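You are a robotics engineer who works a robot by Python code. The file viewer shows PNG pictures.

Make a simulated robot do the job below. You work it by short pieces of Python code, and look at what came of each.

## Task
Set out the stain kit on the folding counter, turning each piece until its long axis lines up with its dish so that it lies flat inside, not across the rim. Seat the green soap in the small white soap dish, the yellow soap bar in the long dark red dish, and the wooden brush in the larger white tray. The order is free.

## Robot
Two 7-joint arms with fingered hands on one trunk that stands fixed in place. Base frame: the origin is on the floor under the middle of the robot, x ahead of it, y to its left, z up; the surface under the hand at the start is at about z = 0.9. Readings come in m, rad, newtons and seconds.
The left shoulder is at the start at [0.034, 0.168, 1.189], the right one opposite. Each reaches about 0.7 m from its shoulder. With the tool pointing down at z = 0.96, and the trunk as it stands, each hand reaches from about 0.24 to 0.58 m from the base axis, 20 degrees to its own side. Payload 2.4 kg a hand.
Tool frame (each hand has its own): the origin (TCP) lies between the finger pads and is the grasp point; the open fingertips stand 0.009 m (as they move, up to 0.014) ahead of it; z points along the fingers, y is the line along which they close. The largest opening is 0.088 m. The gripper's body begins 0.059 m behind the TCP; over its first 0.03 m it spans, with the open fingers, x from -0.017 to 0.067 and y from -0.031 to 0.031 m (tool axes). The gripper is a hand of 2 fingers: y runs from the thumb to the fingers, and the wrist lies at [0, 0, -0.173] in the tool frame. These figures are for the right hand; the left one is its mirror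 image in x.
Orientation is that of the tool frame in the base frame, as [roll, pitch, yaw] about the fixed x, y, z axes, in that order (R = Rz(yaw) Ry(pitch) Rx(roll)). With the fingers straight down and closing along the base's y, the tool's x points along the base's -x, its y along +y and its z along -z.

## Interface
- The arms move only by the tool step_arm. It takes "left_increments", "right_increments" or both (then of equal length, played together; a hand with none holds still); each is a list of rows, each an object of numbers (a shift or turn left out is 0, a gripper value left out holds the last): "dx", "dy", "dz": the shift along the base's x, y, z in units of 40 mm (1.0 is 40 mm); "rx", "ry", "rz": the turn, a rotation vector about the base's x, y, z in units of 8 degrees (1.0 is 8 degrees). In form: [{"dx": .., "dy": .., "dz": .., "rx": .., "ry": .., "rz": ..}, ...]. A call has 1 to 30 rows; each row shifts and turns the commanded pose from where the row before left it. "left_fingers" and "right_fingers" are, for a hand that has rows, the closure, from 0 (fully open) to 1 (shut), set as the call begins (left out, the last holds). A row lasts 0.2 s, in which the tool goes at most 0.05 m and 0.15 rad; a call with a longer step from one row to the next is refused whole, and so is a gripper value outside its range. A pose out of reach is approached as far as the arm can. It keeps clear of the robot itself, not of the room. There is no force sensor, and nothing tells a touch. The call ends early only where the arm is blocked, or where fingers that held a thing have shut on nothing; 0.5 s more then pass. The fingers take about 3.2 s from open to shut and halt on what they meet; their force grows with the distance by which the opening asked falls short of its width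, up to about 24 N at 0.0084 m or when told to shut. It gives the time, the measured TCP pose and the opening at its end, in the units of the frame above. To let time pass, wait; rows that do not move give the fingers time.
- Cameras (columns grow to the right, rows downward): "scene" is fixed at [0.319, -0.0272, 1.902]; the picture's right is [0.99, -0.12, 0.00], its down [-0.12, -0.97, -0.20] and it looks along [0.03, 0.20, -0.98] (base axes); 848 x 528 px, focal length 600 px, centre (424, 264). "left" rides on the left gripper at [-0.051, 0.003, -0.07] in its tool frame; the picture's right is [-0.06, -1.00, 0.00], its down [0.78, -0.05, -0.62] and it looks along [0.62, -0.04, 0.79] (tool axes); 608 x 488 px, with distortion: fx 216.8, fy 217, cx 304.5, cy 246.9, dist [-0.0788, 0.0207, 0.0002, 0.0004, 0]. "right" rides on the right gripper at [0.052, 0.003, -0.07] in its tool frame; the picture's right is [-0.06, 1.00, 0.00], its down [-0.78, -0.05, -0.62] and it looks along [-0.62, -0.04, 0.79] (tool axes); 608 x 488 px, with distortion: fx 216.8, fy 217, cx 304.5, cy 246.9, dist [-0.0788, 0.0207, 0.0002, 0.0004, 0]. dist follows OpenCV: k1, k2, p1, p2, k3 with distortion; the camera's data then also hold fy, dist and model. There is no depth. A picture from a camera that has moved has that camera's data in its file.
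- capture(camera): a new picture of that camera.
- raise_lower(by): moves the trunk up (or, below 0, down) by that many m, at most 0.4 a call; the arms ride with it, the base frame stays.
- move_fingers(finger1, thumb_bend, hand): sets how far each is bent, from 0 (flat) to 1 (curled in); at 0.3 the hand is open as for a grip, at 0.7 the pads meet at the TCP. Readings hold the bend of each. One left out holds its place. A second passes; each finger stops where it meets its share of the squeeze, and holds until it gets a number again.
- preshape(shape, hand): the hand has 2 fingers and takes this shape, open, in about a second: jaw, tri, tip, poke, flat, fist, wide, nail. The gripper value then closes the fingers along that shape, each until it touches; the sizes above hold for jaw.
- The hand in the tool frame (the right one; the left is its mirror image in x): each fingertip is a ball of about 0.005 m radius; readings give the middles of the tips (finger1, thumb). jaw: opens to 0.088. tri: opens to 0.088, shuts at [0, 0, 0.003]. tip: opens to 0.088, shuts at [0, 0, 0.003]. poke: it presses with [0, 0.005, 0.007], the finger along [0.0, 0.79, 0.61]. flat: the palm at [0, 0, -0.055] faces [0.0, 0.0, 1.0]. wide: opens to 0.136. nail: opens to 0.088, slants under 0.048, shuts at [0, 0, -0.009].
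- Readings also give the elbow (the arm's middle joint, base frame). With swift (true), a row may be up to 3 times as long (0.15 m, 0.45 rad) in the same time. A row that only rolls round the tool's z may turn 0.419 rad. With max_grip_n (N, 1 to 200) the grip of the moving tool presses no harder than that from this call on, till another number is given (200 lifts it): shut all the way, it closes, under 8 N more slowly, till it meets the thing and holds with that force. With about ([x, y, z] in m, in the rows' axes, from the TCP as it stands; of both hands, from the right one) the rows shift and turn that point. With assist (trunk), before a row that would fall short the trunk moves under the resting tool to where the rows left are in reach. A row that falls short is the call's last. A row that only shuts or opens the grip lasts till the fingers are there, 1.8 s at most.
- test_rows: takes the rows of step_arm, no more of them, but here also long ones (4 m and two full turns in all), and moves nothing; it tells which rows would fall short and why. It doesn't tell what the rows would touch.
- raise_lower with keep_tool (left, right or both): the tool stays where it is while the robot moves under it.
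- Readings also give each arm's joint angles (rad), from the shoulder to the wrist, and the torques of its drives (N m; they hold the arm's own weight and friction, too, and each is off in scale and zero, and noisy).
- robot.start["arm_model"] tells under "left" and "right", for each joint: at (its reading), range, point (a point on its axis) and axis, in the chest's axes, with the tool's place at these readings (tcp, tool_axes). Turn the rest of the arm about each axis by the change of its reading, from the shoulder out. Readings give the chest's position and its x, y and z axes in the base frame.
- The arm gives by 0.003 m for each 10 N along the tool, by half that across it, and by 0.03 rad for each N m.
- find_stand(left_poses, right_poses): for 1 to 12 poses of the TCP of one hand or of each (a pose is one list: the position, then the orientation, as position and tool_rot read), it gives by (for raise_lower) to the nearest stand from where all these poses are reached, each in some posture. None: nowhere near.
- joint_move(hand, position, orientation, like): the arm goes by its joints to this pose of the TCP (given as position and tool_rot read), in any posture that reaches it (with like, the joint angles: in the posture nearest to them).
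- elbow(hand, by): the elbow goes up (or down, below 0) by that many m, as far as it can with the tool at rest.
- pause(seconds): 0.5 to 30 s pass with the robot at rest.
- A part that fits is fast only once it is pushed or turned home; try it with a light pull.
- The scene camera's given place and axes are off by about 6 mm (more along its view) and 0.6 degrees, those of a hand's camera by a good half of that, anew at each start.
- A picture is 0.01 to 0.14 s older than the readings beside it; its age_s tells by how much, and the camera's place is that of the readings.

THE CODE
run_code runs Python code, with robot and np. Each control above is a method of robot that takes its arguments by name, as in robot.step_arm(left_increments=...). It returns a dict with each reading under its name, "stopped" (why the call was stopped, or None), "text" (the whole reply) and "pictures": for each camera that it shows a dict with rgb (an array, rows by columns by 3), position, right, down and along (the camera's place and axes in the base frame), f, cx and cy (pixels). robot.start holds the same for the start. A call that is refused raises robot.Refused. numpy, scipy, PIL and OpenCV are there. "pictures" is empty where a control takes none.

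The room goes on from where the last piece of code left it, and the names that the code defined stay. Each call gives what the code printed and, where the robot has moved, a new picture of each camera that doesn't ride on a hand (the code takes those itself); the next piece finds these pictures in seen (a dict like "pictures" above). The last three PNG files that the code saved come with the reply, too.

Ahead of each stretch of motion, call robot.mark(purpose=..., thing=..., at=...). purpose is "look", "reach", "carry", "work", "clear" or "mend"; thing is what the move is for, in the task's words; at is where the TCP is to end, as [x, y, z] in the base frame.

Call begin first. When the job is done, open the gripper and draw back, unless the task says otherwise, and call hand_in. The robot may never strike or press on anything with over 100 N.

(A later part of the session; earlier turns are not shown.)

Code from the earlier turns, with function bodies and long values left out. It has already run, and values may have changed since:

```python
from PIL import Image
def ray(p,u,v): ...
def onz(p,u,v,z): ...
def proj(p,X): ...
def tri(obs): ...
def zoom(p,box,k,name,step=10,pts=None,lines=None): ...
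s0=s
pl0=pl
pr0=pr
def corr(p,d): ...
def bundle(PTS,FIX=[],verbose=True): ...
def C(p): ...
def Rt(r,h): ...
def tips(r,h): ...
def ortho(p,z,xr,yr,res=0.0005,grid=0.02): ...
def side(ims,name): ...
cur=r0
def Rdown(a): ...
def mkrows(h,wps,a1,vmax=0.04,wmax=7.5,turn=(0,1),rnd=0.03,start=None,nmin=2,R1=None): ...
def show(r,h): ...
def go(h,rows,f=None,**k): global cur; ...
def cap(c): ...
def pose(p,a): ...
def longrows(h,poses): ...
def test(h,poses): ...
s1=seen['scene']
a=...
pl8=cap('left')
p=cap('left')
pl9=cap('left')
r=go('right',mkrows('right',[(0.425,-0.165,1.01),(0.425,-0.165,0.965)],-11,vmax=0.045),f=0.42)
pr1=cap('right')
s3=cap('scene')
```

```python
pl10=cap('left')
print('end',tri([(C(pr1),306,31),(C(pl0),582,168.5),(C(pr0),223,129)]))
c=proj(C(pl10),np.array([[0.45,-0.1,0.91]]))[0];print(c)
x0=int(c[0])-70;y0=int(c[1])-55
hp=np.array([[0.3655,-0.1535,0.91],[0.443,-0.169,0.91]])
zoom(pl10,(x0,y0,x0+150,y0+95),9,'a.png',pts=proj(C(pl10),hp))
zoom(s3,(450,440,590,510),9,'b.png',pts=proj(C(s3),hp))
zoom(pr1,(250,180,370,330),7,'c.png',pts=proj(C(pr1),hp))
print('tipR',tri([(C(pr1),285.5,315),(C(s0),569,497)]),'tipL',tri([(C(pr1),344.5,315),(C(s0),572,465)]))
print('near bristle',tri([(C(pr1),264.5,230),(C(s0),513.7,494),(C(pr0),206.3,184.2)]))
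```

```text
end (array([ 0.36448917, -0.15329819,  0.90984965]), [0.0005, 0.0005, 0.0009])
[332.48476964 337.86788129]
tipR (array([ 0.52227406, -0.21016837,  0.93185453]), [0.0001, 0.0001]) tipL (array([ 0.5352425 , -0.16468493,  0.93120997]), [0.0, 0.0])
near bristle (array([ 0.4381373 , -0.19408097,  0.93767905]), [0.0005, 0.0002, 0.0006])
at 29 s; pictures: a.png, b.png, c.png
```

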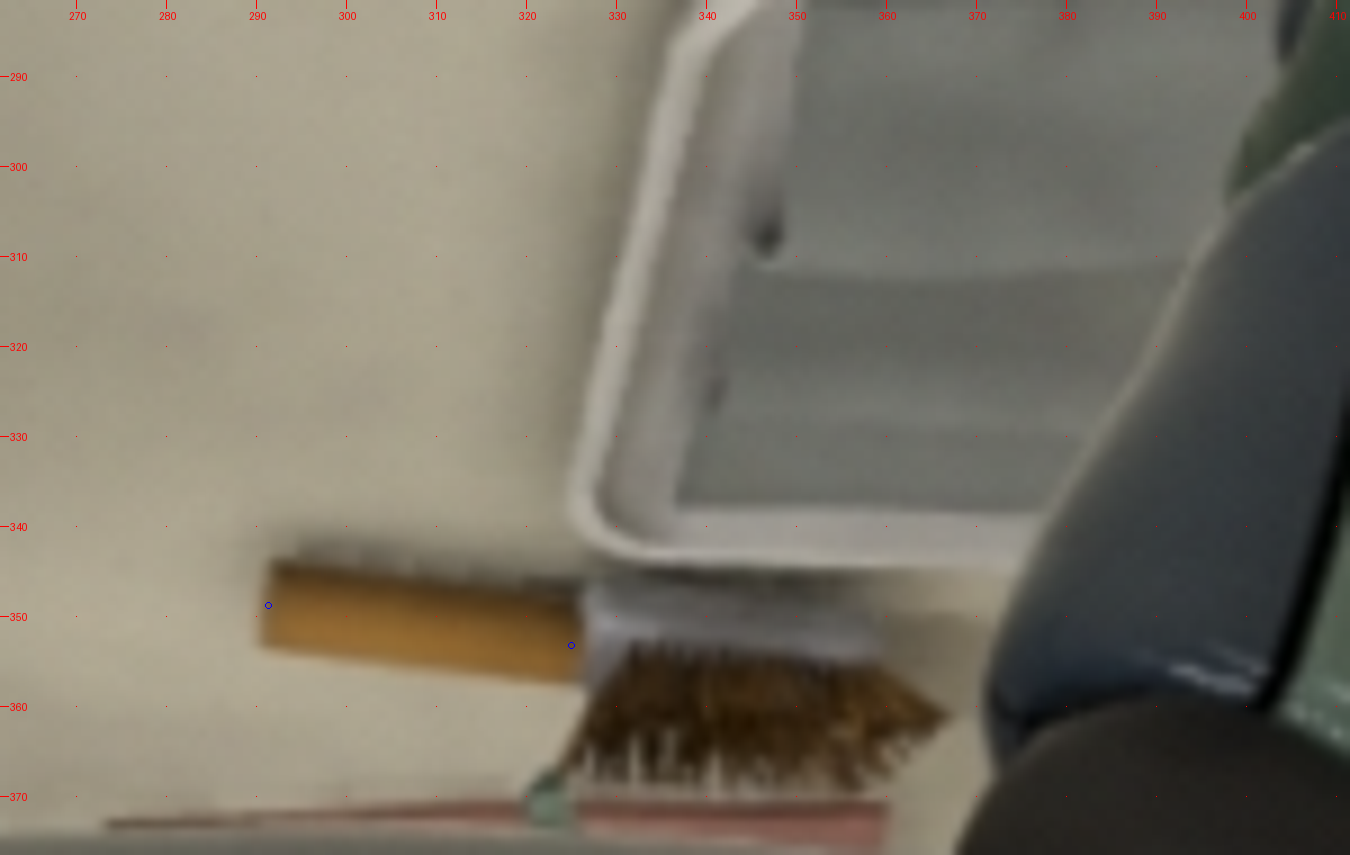

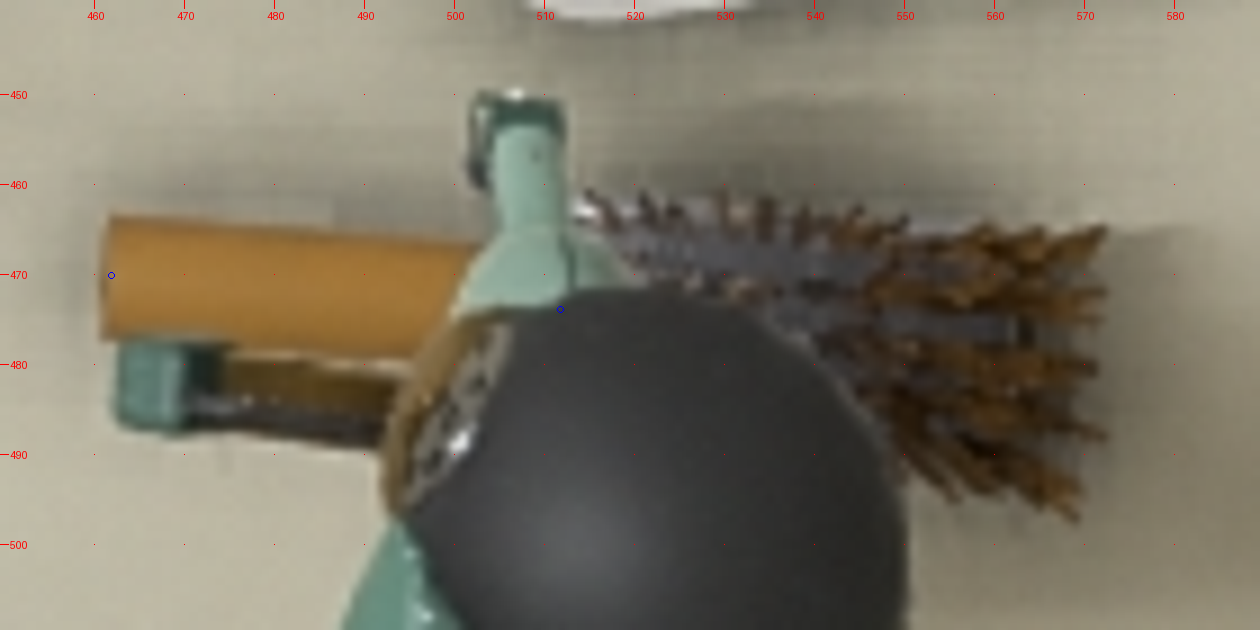

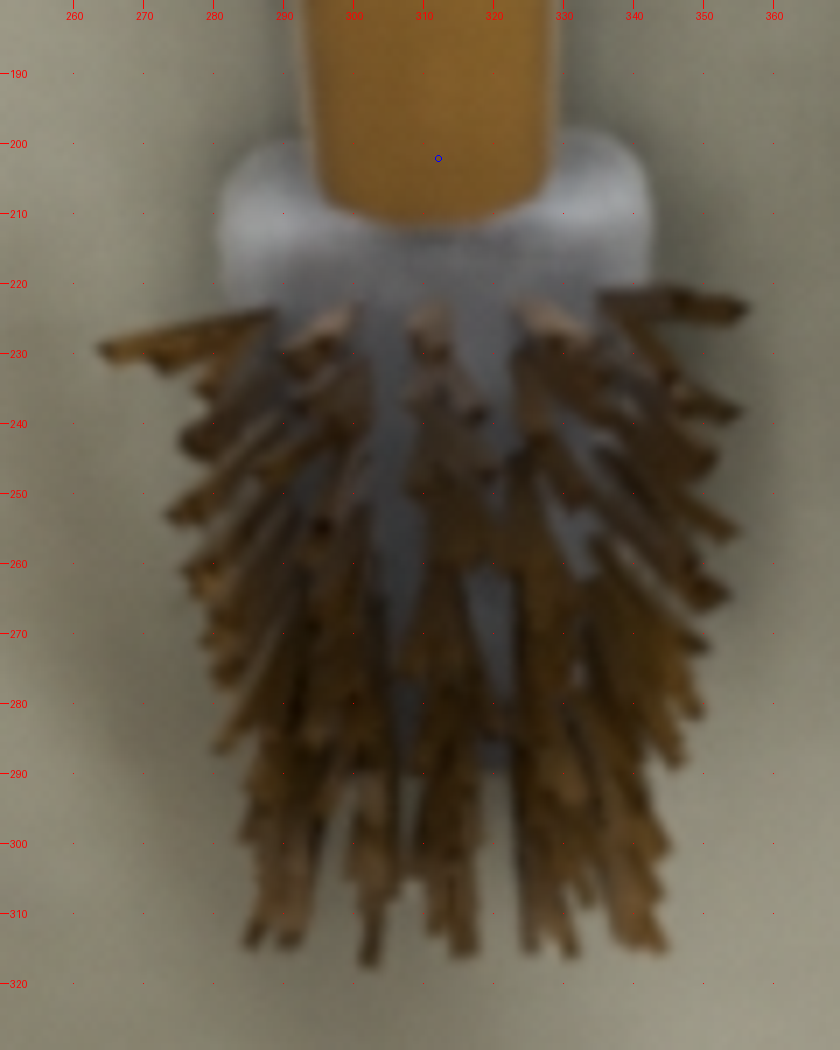

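```python
g=[0.4305,-0.1663,0.912]
robot.mark(purpose='reach',thing='wooden brush',at=g)
r=go('right',mkrows('right',[g],-11.3,vmax=0.02,start=((0.4245,-0.1655,0.9655),-11)))
if r['stopped'] is None and np.linalg.norm(np.array(r['right_position'])-g)<0.004:
    r=go('right',[{}],f=1.0,max_grip_n=22)
pr2=cap('right');r11=dict(cur)
Image.fromarray(pr2['rgb']).resize((1216,976),Image.LANCZOS).save('r.png')
side([ortho(p,0.910,(0.34,0.56),(-0.23,-0.11),res=0.0003,grid=0.01) for p in (pr2,)],'a.png')
```

```text
right t 30.3 pos [0.4299, -0.1661, 0.9115] rpy [  0.    0.2 -11.5] w 0.0505 stopped None 
  q [1.407, 0.752, -1.625, 1.578, 1.405, -1.367, -0.524] tau [10.62, 0.48, 3.52, 0.75, -0.02, -0.17, -0.07] tips [[0.0, 0.0294, 0.0039], [-0.0007, -0.031, 0.0032]]
right t 32.4 pos [0.4303, -0.1662, 0.9115] rpy [  0.    0.2 -11.5] w 0.0095 stopped None 
  q [1.407, 0.752, -1.625, 1.576, 1.405, -1.367, -0.525] tau [10.51, 0.21, 3.46, 0.45, -0.03, -0.08, -0.08] tips [[0.0004, 0.002, -0.0013], [-0.0001, -0.003, 0.0]]
at 32 s; pictures: scene, r.png, a.png
```

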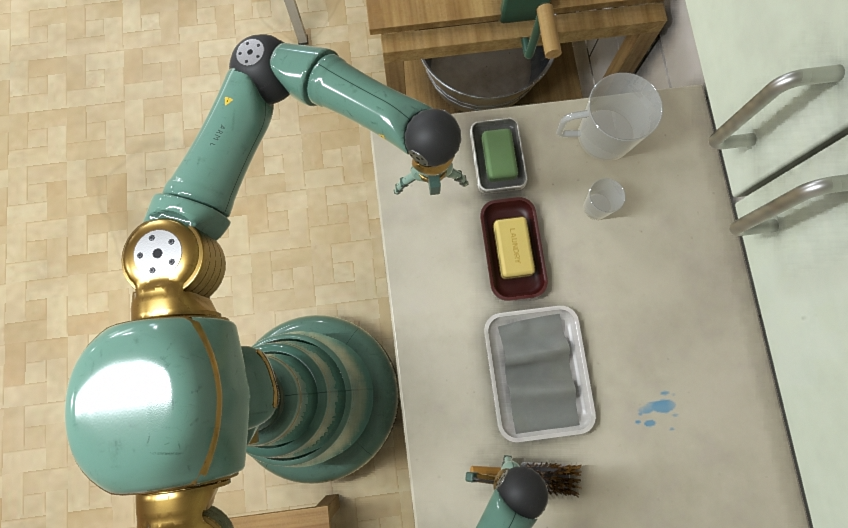

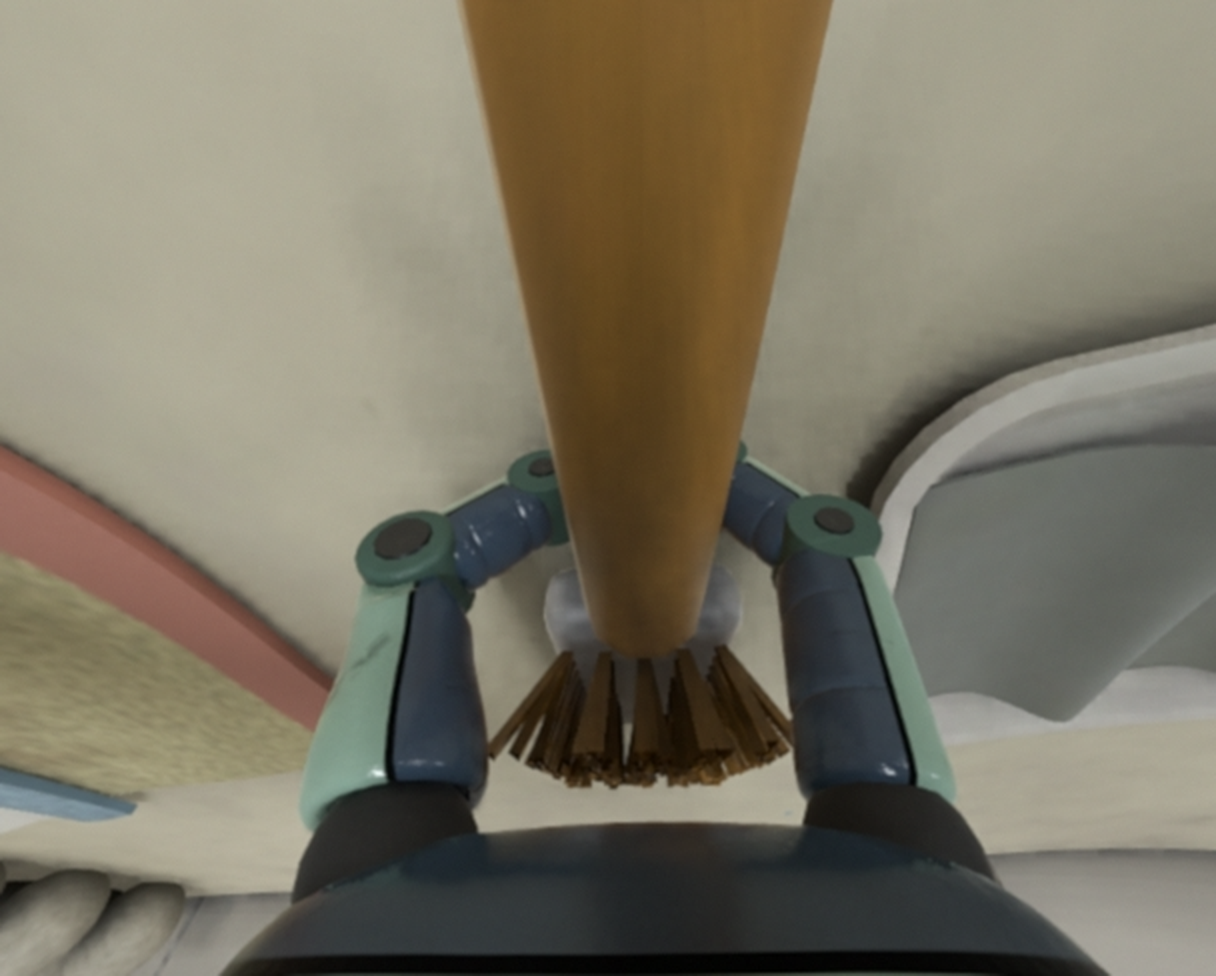

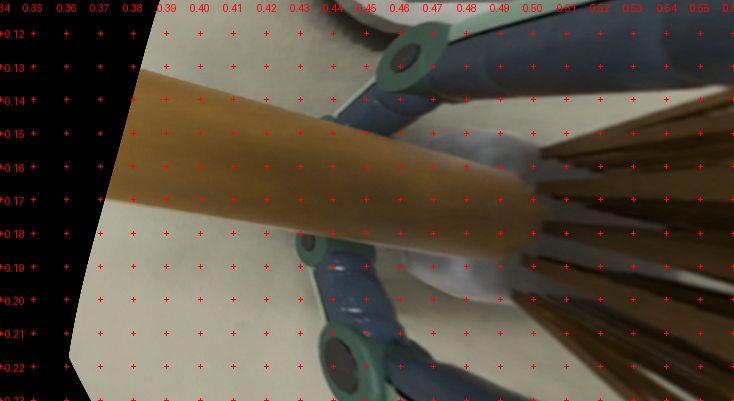

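```python
pl11=cap('left');s4=cap('scene')
zoom(pl11,(x0,y0,x0+150,y0+95),9,'a.png',pts=proj(C(pl11),hp))
zoom(s4,(450,440,600,515),9,'b.png',pts=proj(C(s4),hp))
print(r['text'])
```

```text
time: 32.4
left_position: [0.3668, 0.2672, 1.0704]
left_tool_rot: [3.136, 0.003, -1.572]
left_gripper_width: 0.0874
left_shape: jaw
left_bend: [0.3, 0.3]
left_fingertips: [[0.0006, 0.0484, 0.0025], [0.0003, -0.0493, 0.0034]]
left_joint angles: [1.663, 1.18, -1.41, 1.894, -1.496, 1.754, 0.721]
left_joint torques: [6.46, -0.07, 3.32, -0.37, 0.03, 0.06, -0.02]
left_elbow: [0.1632, 0.4076, 1.2003]
right_position: [0.4303, -0.1662, 0.9115]
right_tool_rot: [3.141, -0.003, 2.941]
right_gripper_width: 0.0095
right_shape: jaw
right_bend: [0.74, 0.68]
right_fingertips: [[0.0004, 0.002, -0.0013], [-0.0001, -0.003, 0.0]]
right_joint angles: [1.407, 0.752, -1.625, 1.576, 1.405, -1.367, -0.525]
right_joint torques: [10.51, 0.21, 3.46, 0.45, -0.03, -0.08, -0.08]
right_elbow: [0.244, -0.3351, 1.1401]
right joints allow a turn about the tool's z of: [3.491, -2.443]
trunk travel left (down, up): [-0.418, 0.432]
chest position: [0.0172, 0.0016, 1.1906]
chest axes: [[0.9982, 0.0, -0.0592], [0.0, 1.0, -0.0005], [0.0592, 0.0005, 0.9982]]
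at 32 s; pictures: a.png, b.png
```

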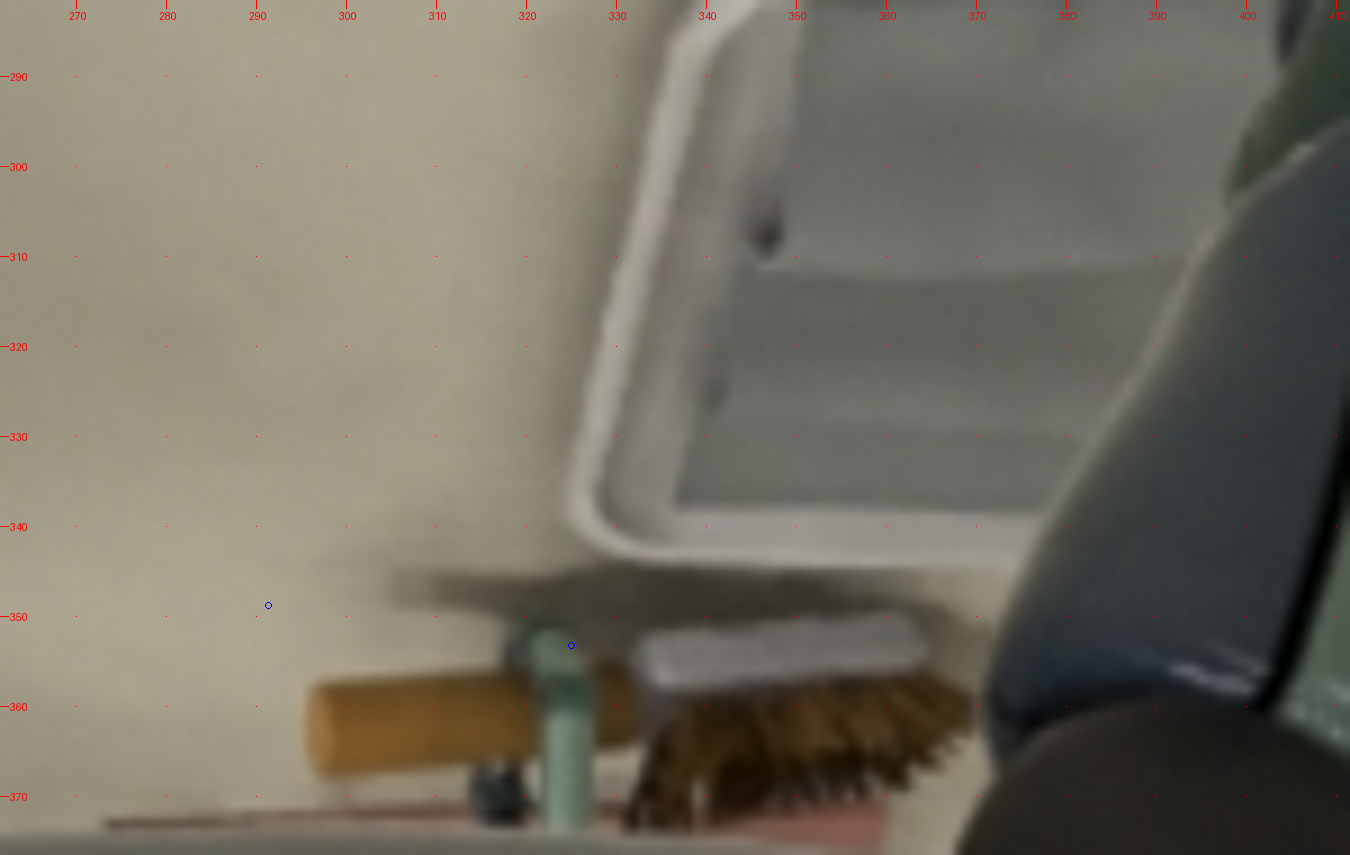

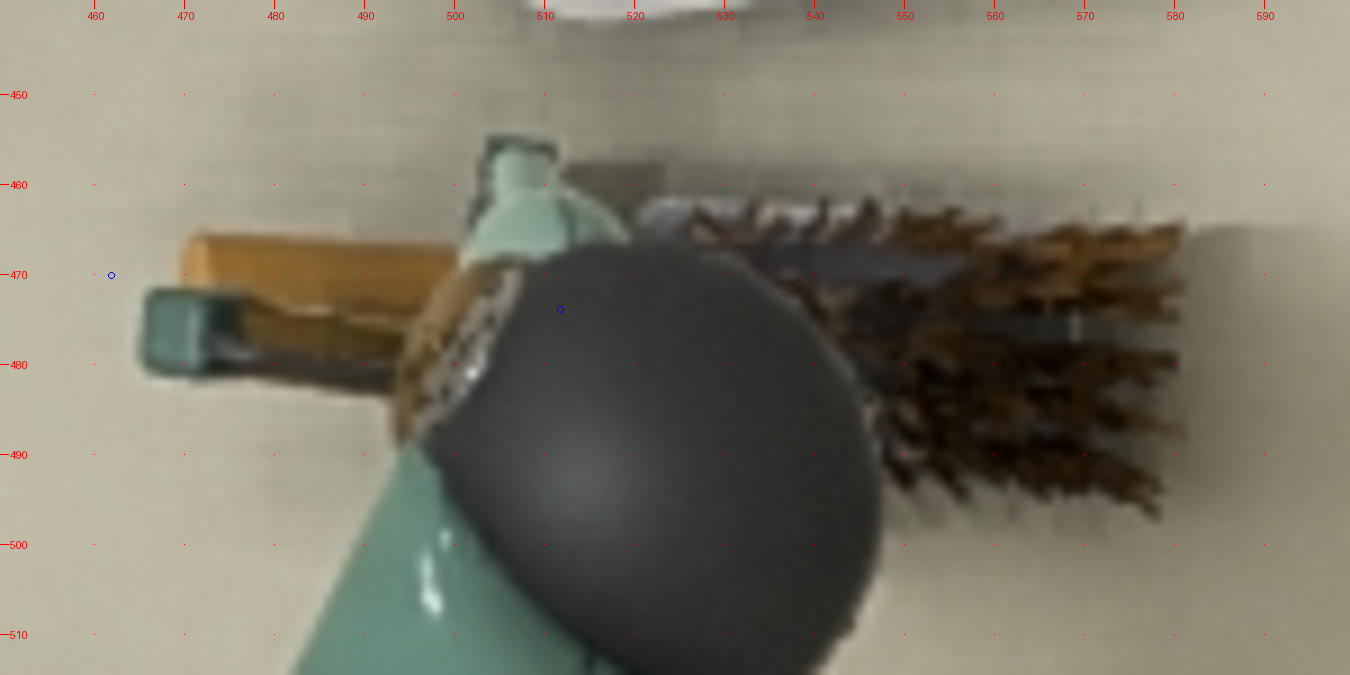

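```python
robot.mark(purpose='mend',thing='wooden brush',at=[0.47,-0.174,0.914])
r=go('right',[{}],f=0.33)
pr3=cap('right');r12=dict(cur);s5=cap('scene');pl12=cap('left')
Image.fromarray(pr3['rgb']).resize((1216,976),Image.LANCZOS).save('r.png')
side([ortho(p,0.910,(0.34,0.57),(-0.23,-0.11),res=0.0003,grid=0.01) for p in (pr3,s5)],'a.png')
zoom(pl12,(x0,y0,x0+150,y0+95),9,'b.png',pts=proj(C(pl12),hp))
```

```text
right t 33.6 pos [0.4304, -0.1662, 0.9116] rpy [  0.    0.2 -11.5] w 0.0577 stopped None 
  q [1.407, 0.752, -1.625, 1.576, 1.405, -1.367, -0.525] tau [10.2, 0.56, 3.39, 0.49, 0.01, -0.1, -0.09] tips [[0.0, 0.035, 0.0027], [-0.0001, -0.0346, 0.0037]]
at 34 s; pictures: scene, r.png, a.png, b.png
```

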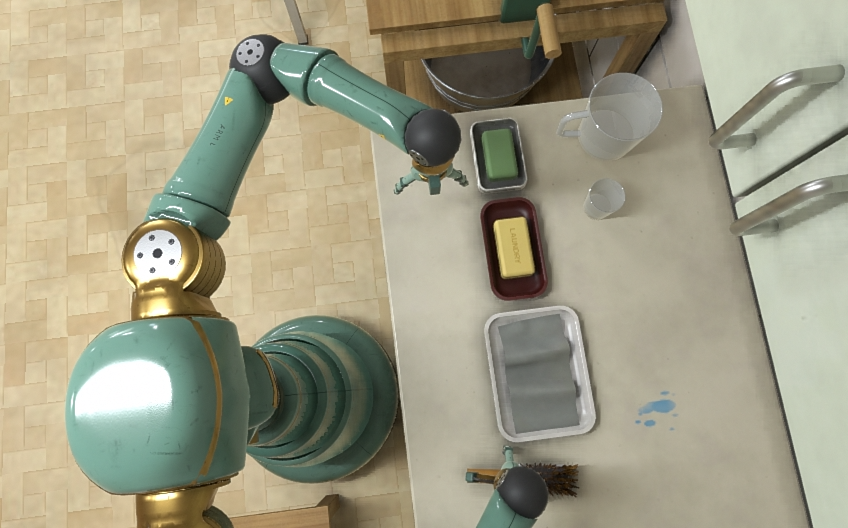

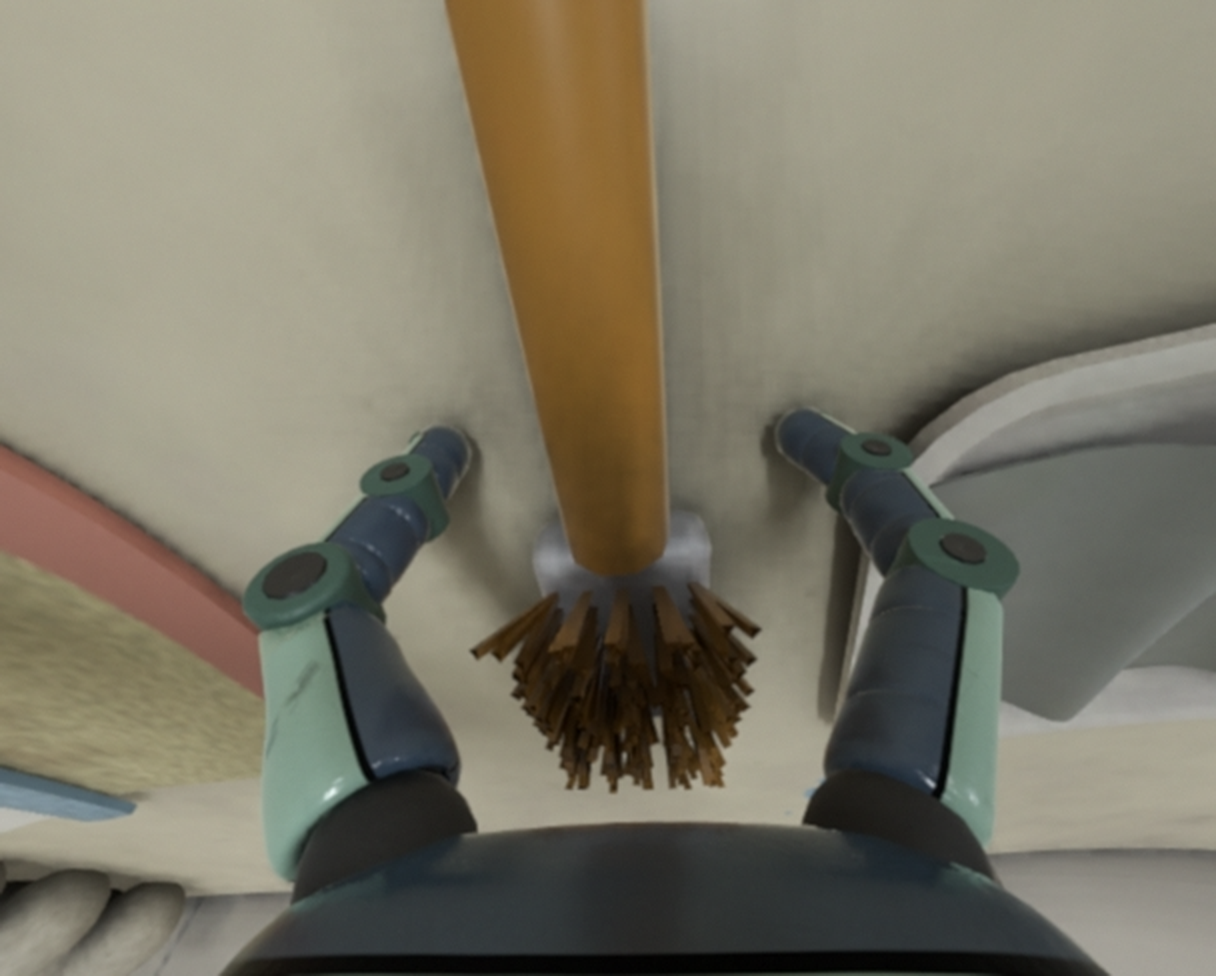

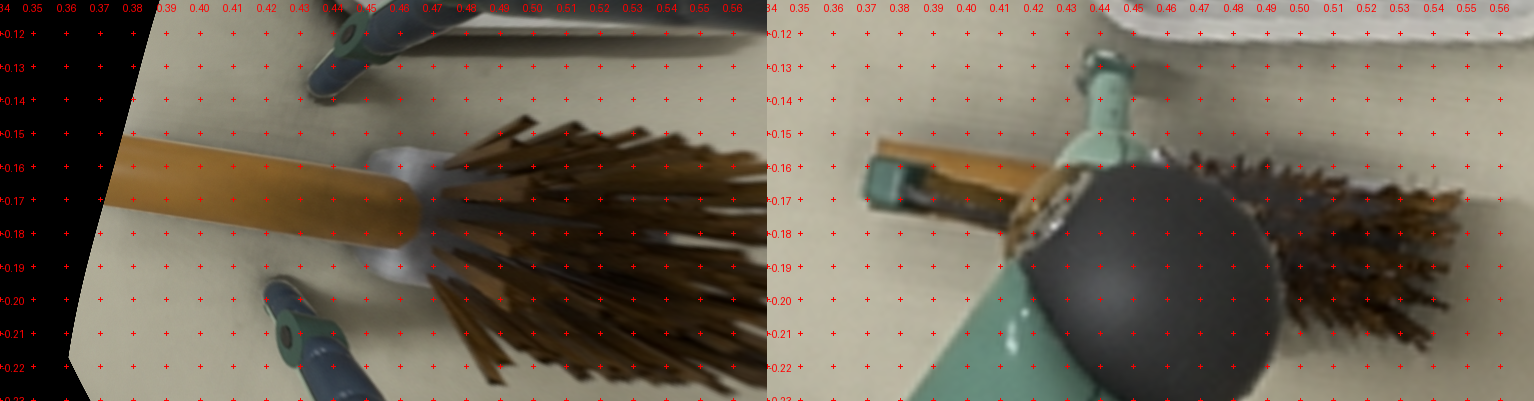

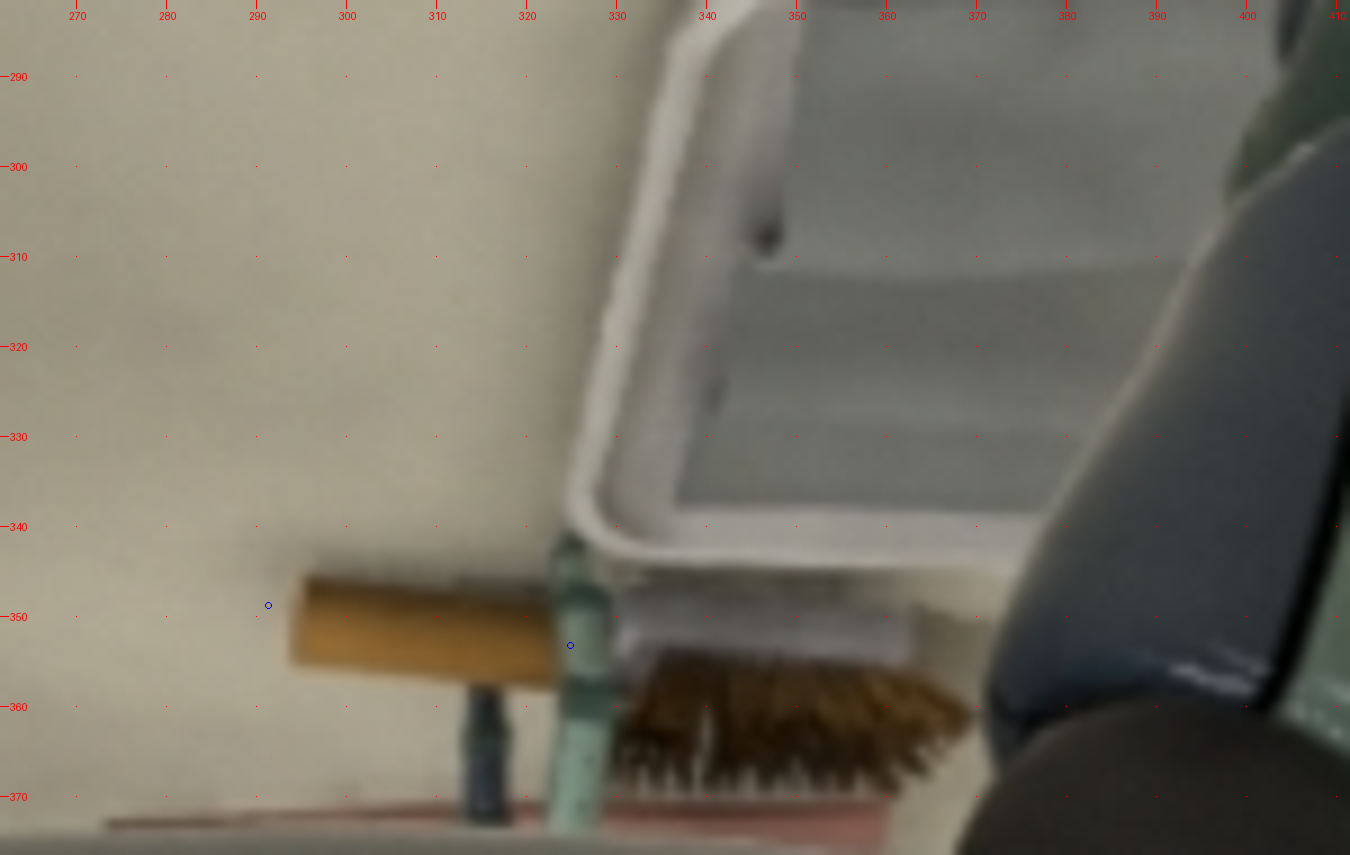

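```python
g=[0.469,-0.1762,0.9138]
robot.mark(purpose='mend',thing='wooden brush',at=g)
r=go('right',mkrows('right',[g],-9.2,vmax=0.016))
if r['stopped'] is None and np.linalg.norm(np.array(r['right_position'])-g)<0.004:
    r=go('right',[{}],f=1.0,max_grip_n=12)
pr4=cap('right');r13=dict(cur);s6=cap('scene');pl13=cap('left')
Image.fromarray(pr4['rgb']).resize((1216,976),Image.LANCZOS).save('r.png')
side([ortho(p,0.910,(0.34,0.57),(-0.23,-0.11),res=0.0003,grid=0.01) for p in (pr4,s6)],'a.png')
zoom(pl13,(x0,y0,x0+150,y0+95),9,'b.png',pts=proj(C(pl13),hp))
```

```text
right t 34.7 pos [0.4663, -0.178, 0.9157] rpy [-0.  -0.1 -9. ] w 0.0583 stopped None 
  q [1.415, 0.668, -1.6, 1.347, 1.442, -1.377, -0.717] tau [10.4, 0.34, 3.21, 0.64, -0.09, -0.03, -0.07] tips [[0.0, 0.035, 0.0027], [-0.0001, -0.0346, 0.0037]]
right t 37.0 pos [0.4663, -0.1776, 0.9155] rpy [-0.  -0.1 -9. ] w 0.0323 stopped None 
  q [1.415, 0.667, -1.6, 1.347, 1.442, -1.377, -0.716] tau [11.49, 0.1, 3.36, 0.32, -0.03, -0.14, -0.07] tips [[0.0001, 0.0142, 0.0047], [0.0, -0.0316, 0.003]]
at 37 s; pictures: scene, r.png, a.png, b.png
```

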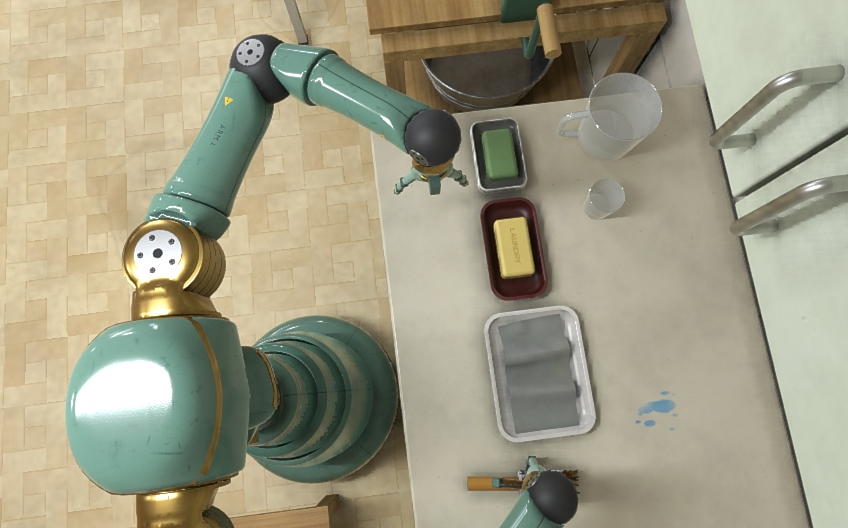

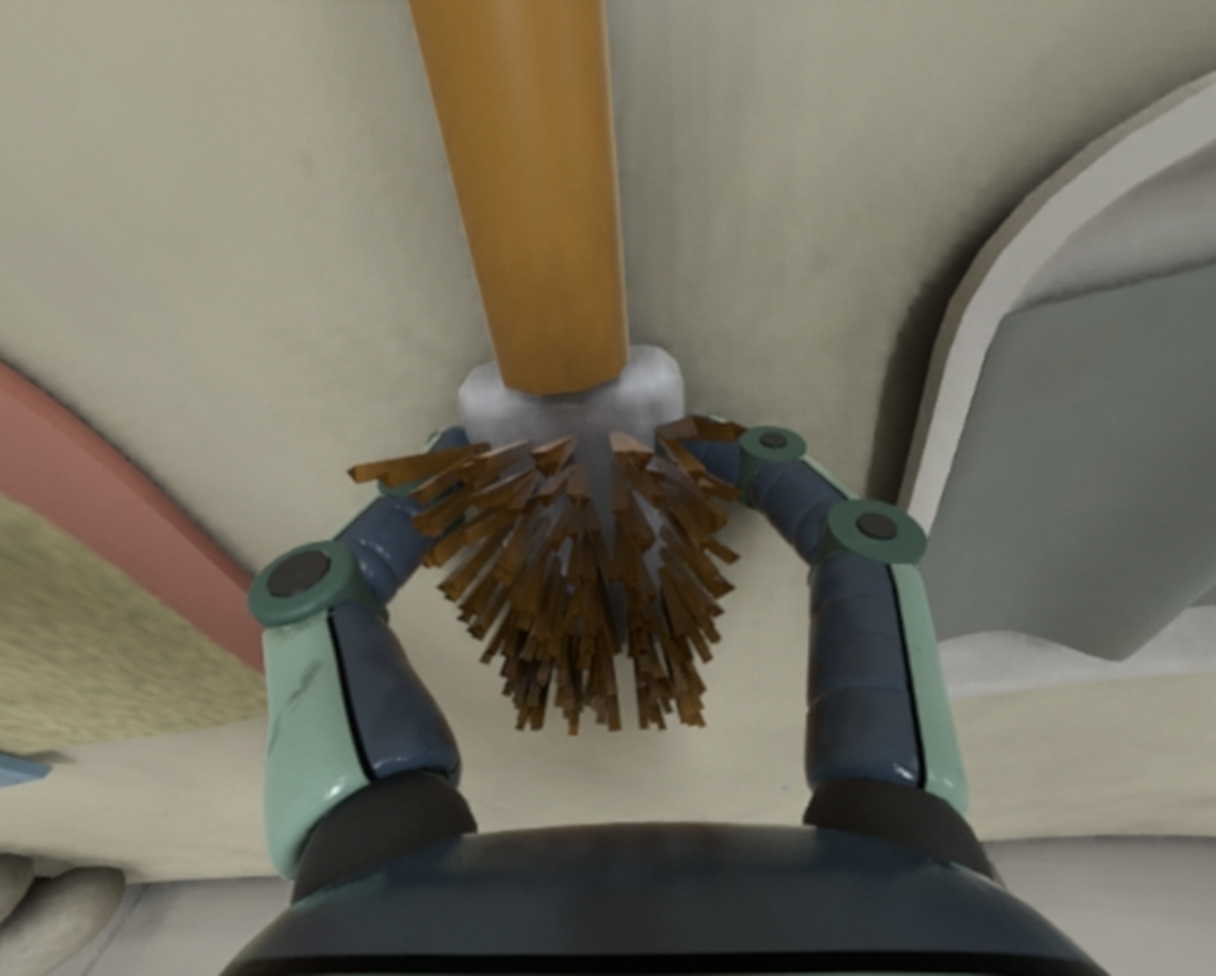

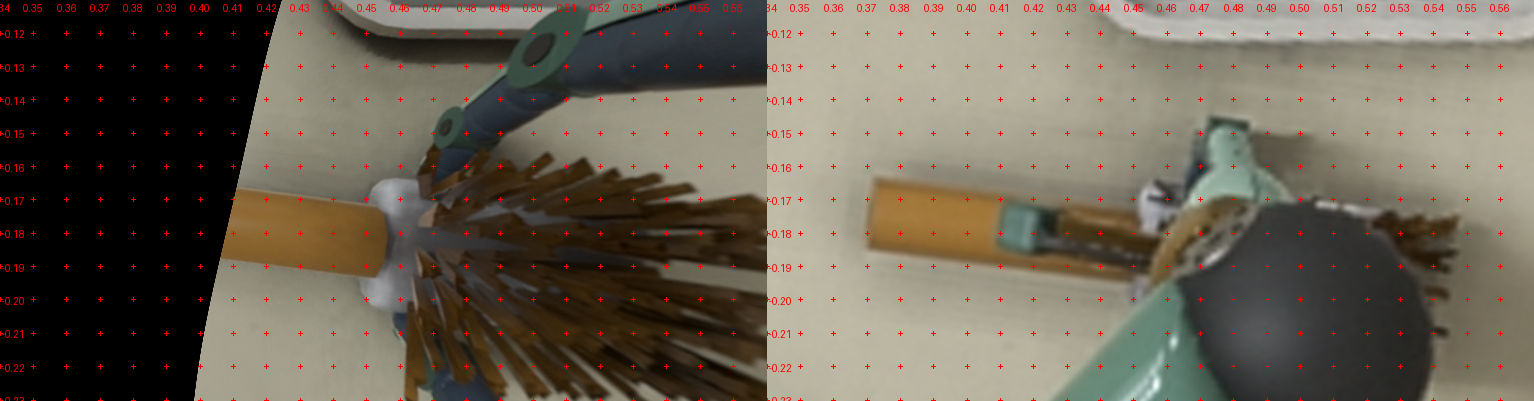

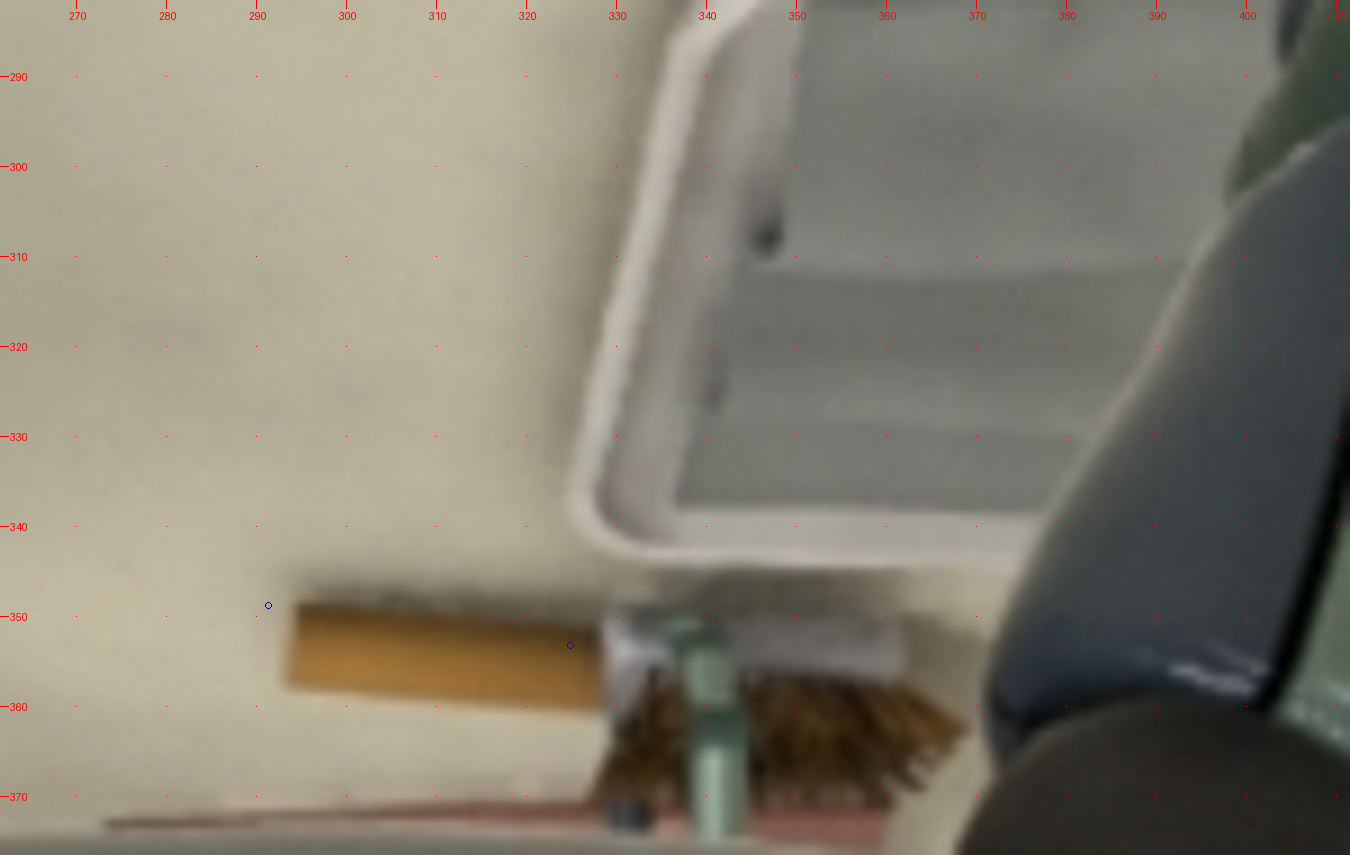

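```python
robot.mark(purpose='carry',thing='wooden brush',at=[0.516,-0.030,0.922])
r=go('right',mkrows('right',[(0.468,-0.175,0.95)],-9,vmax=0.015))
pr5=cap('right');r14=dict(cur);pl14=cap('left')
Image.fromarray(pr5['rgb']).resize((1216,976),Image.LANCZOS).save('r.png')
zoom(pl14,(x0,y0,x0+150,y0+95),9,'b.png',pts=proj(C(pl14),hp))
rows=mkrows('right',[(0.475,-0.155,0.97),(0.516,-0.030,0.97),(0.516,-0.030,0.948)],-92.2,vmax=0.03,turn=(0.03,0.93))
print(len(rows),robot.test_rows(right_increments=rows)['text'])
```

```text
right t 38.3 pos [0.4699, -0.1753, 0.95] rpy [-0.  -0.1 -9. ] w 0.0323 stopped None 
  q [1.506, 0.677, -1.611, 1.381, 1.497, -1.436, -0.702] tau [11.16, -0.1, 3.52, 0.08, 0.03, -0.19, -0.13] tips [[0.0001, 0.0142, 0.0047], [0.0, -0.0316, 0.003]]
17 every row is in reach
right fingertips at the last pose, as now bent (base frame): [[0.53, -0.03, 0.943], [0.485, -0.028, 0.944]]
at 38 s; pictures: scene, r.png, b.png
```

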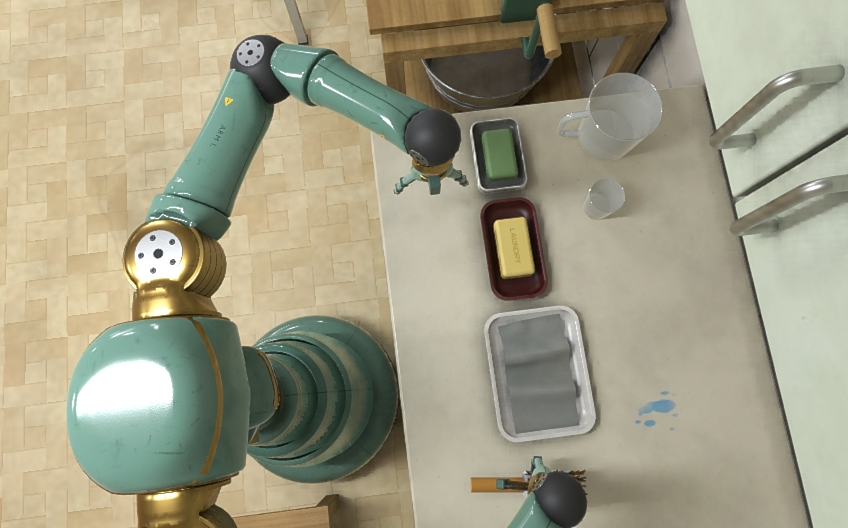

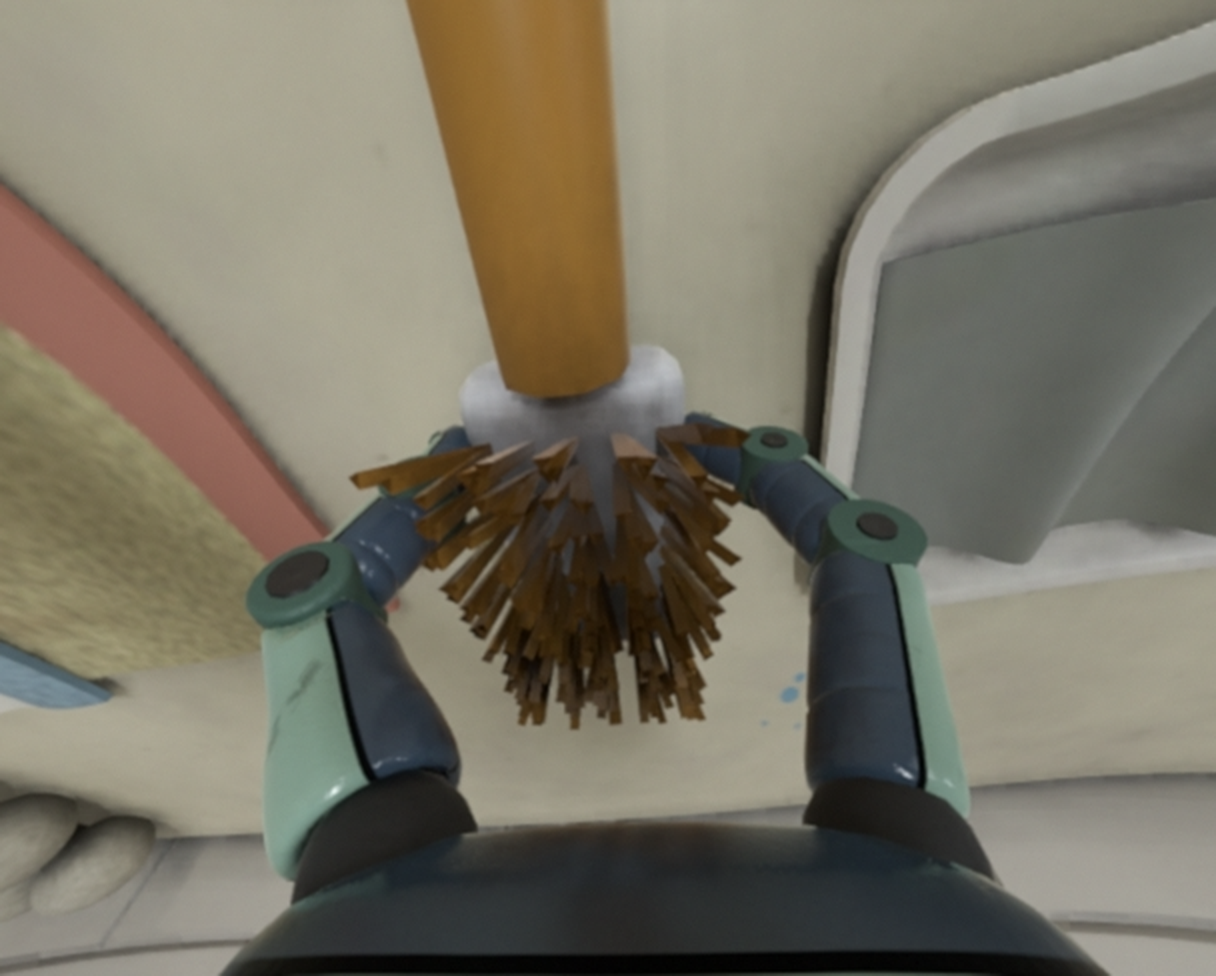

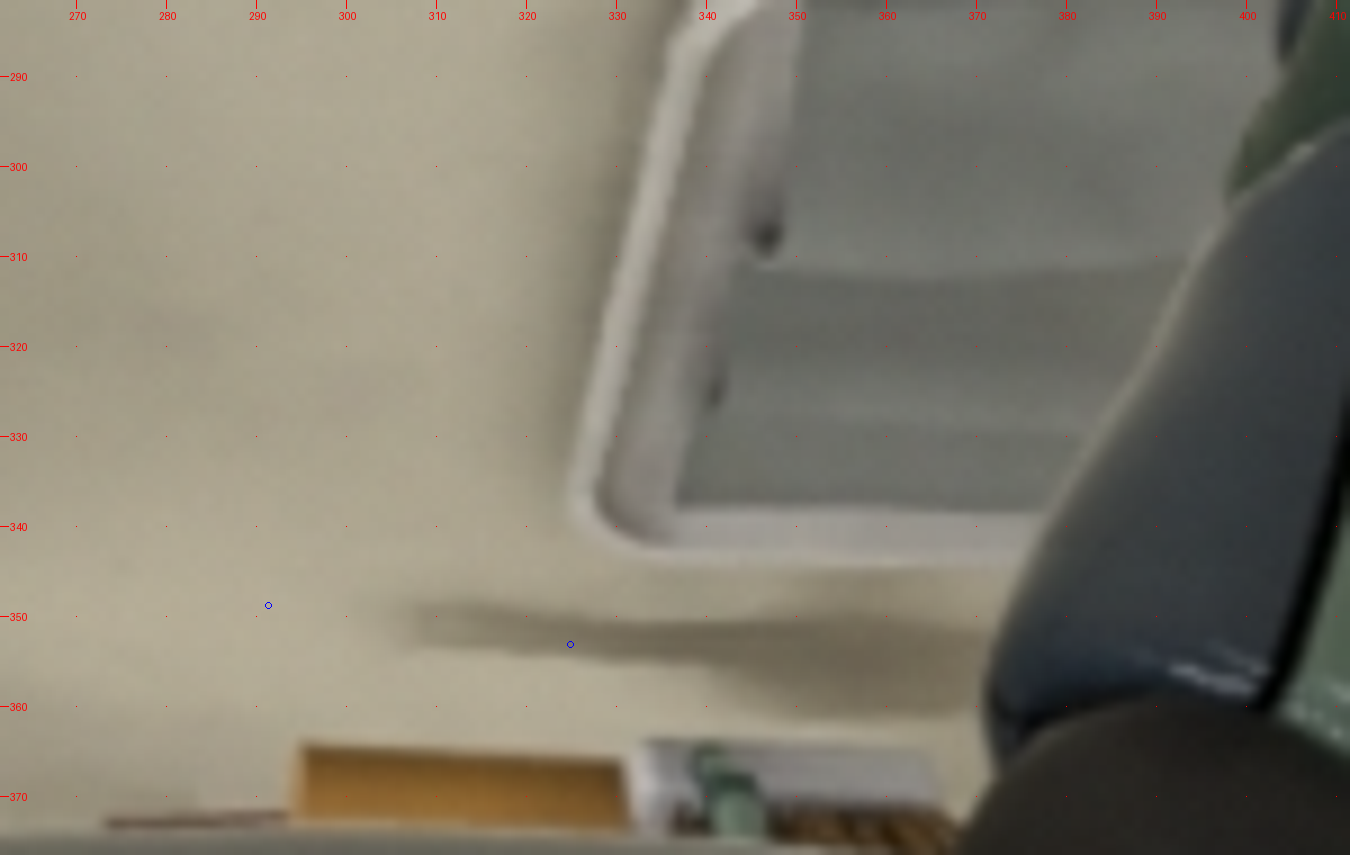

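```python
r=go('right',rows)
pr6=cap('right');r15=dict(cur);pl15=cap('left');s7=cap('scene')
Image.fromarray(pr6['rgb']).resize((1216,976),Image.LANCZOS).save('r.png')
zb=r15['right_position'][2]-0.0055
side([ortho(p,z,(0.41,0.61),(-0.14,0.10),res=0.0004,grid=0.01) for p,z in ((s7,zb),(pr6,zb),(pl15,zb))],'a.png')
zoom(pl15,(310,250,460,380),8,'b.png')
```

```text
right t 42.6 pos [0.516, -0.0297, 0.9469] rpy [  0.1  -0.1 -92.2] w 0.0323 stopped None 
  q [1.482, 0.099, -1.55, 0.785, 1.459, -1.471, 0.728] tau [12.54, -0.06, 2.48, 0.64, -0.06, -0.09, -0.05] tips [[0.0001, 0.0142, 0.0047], [0.0, -0.0316, 0.003]]
at 43 s; pictures: scene, r.png, a.png, b.png
```

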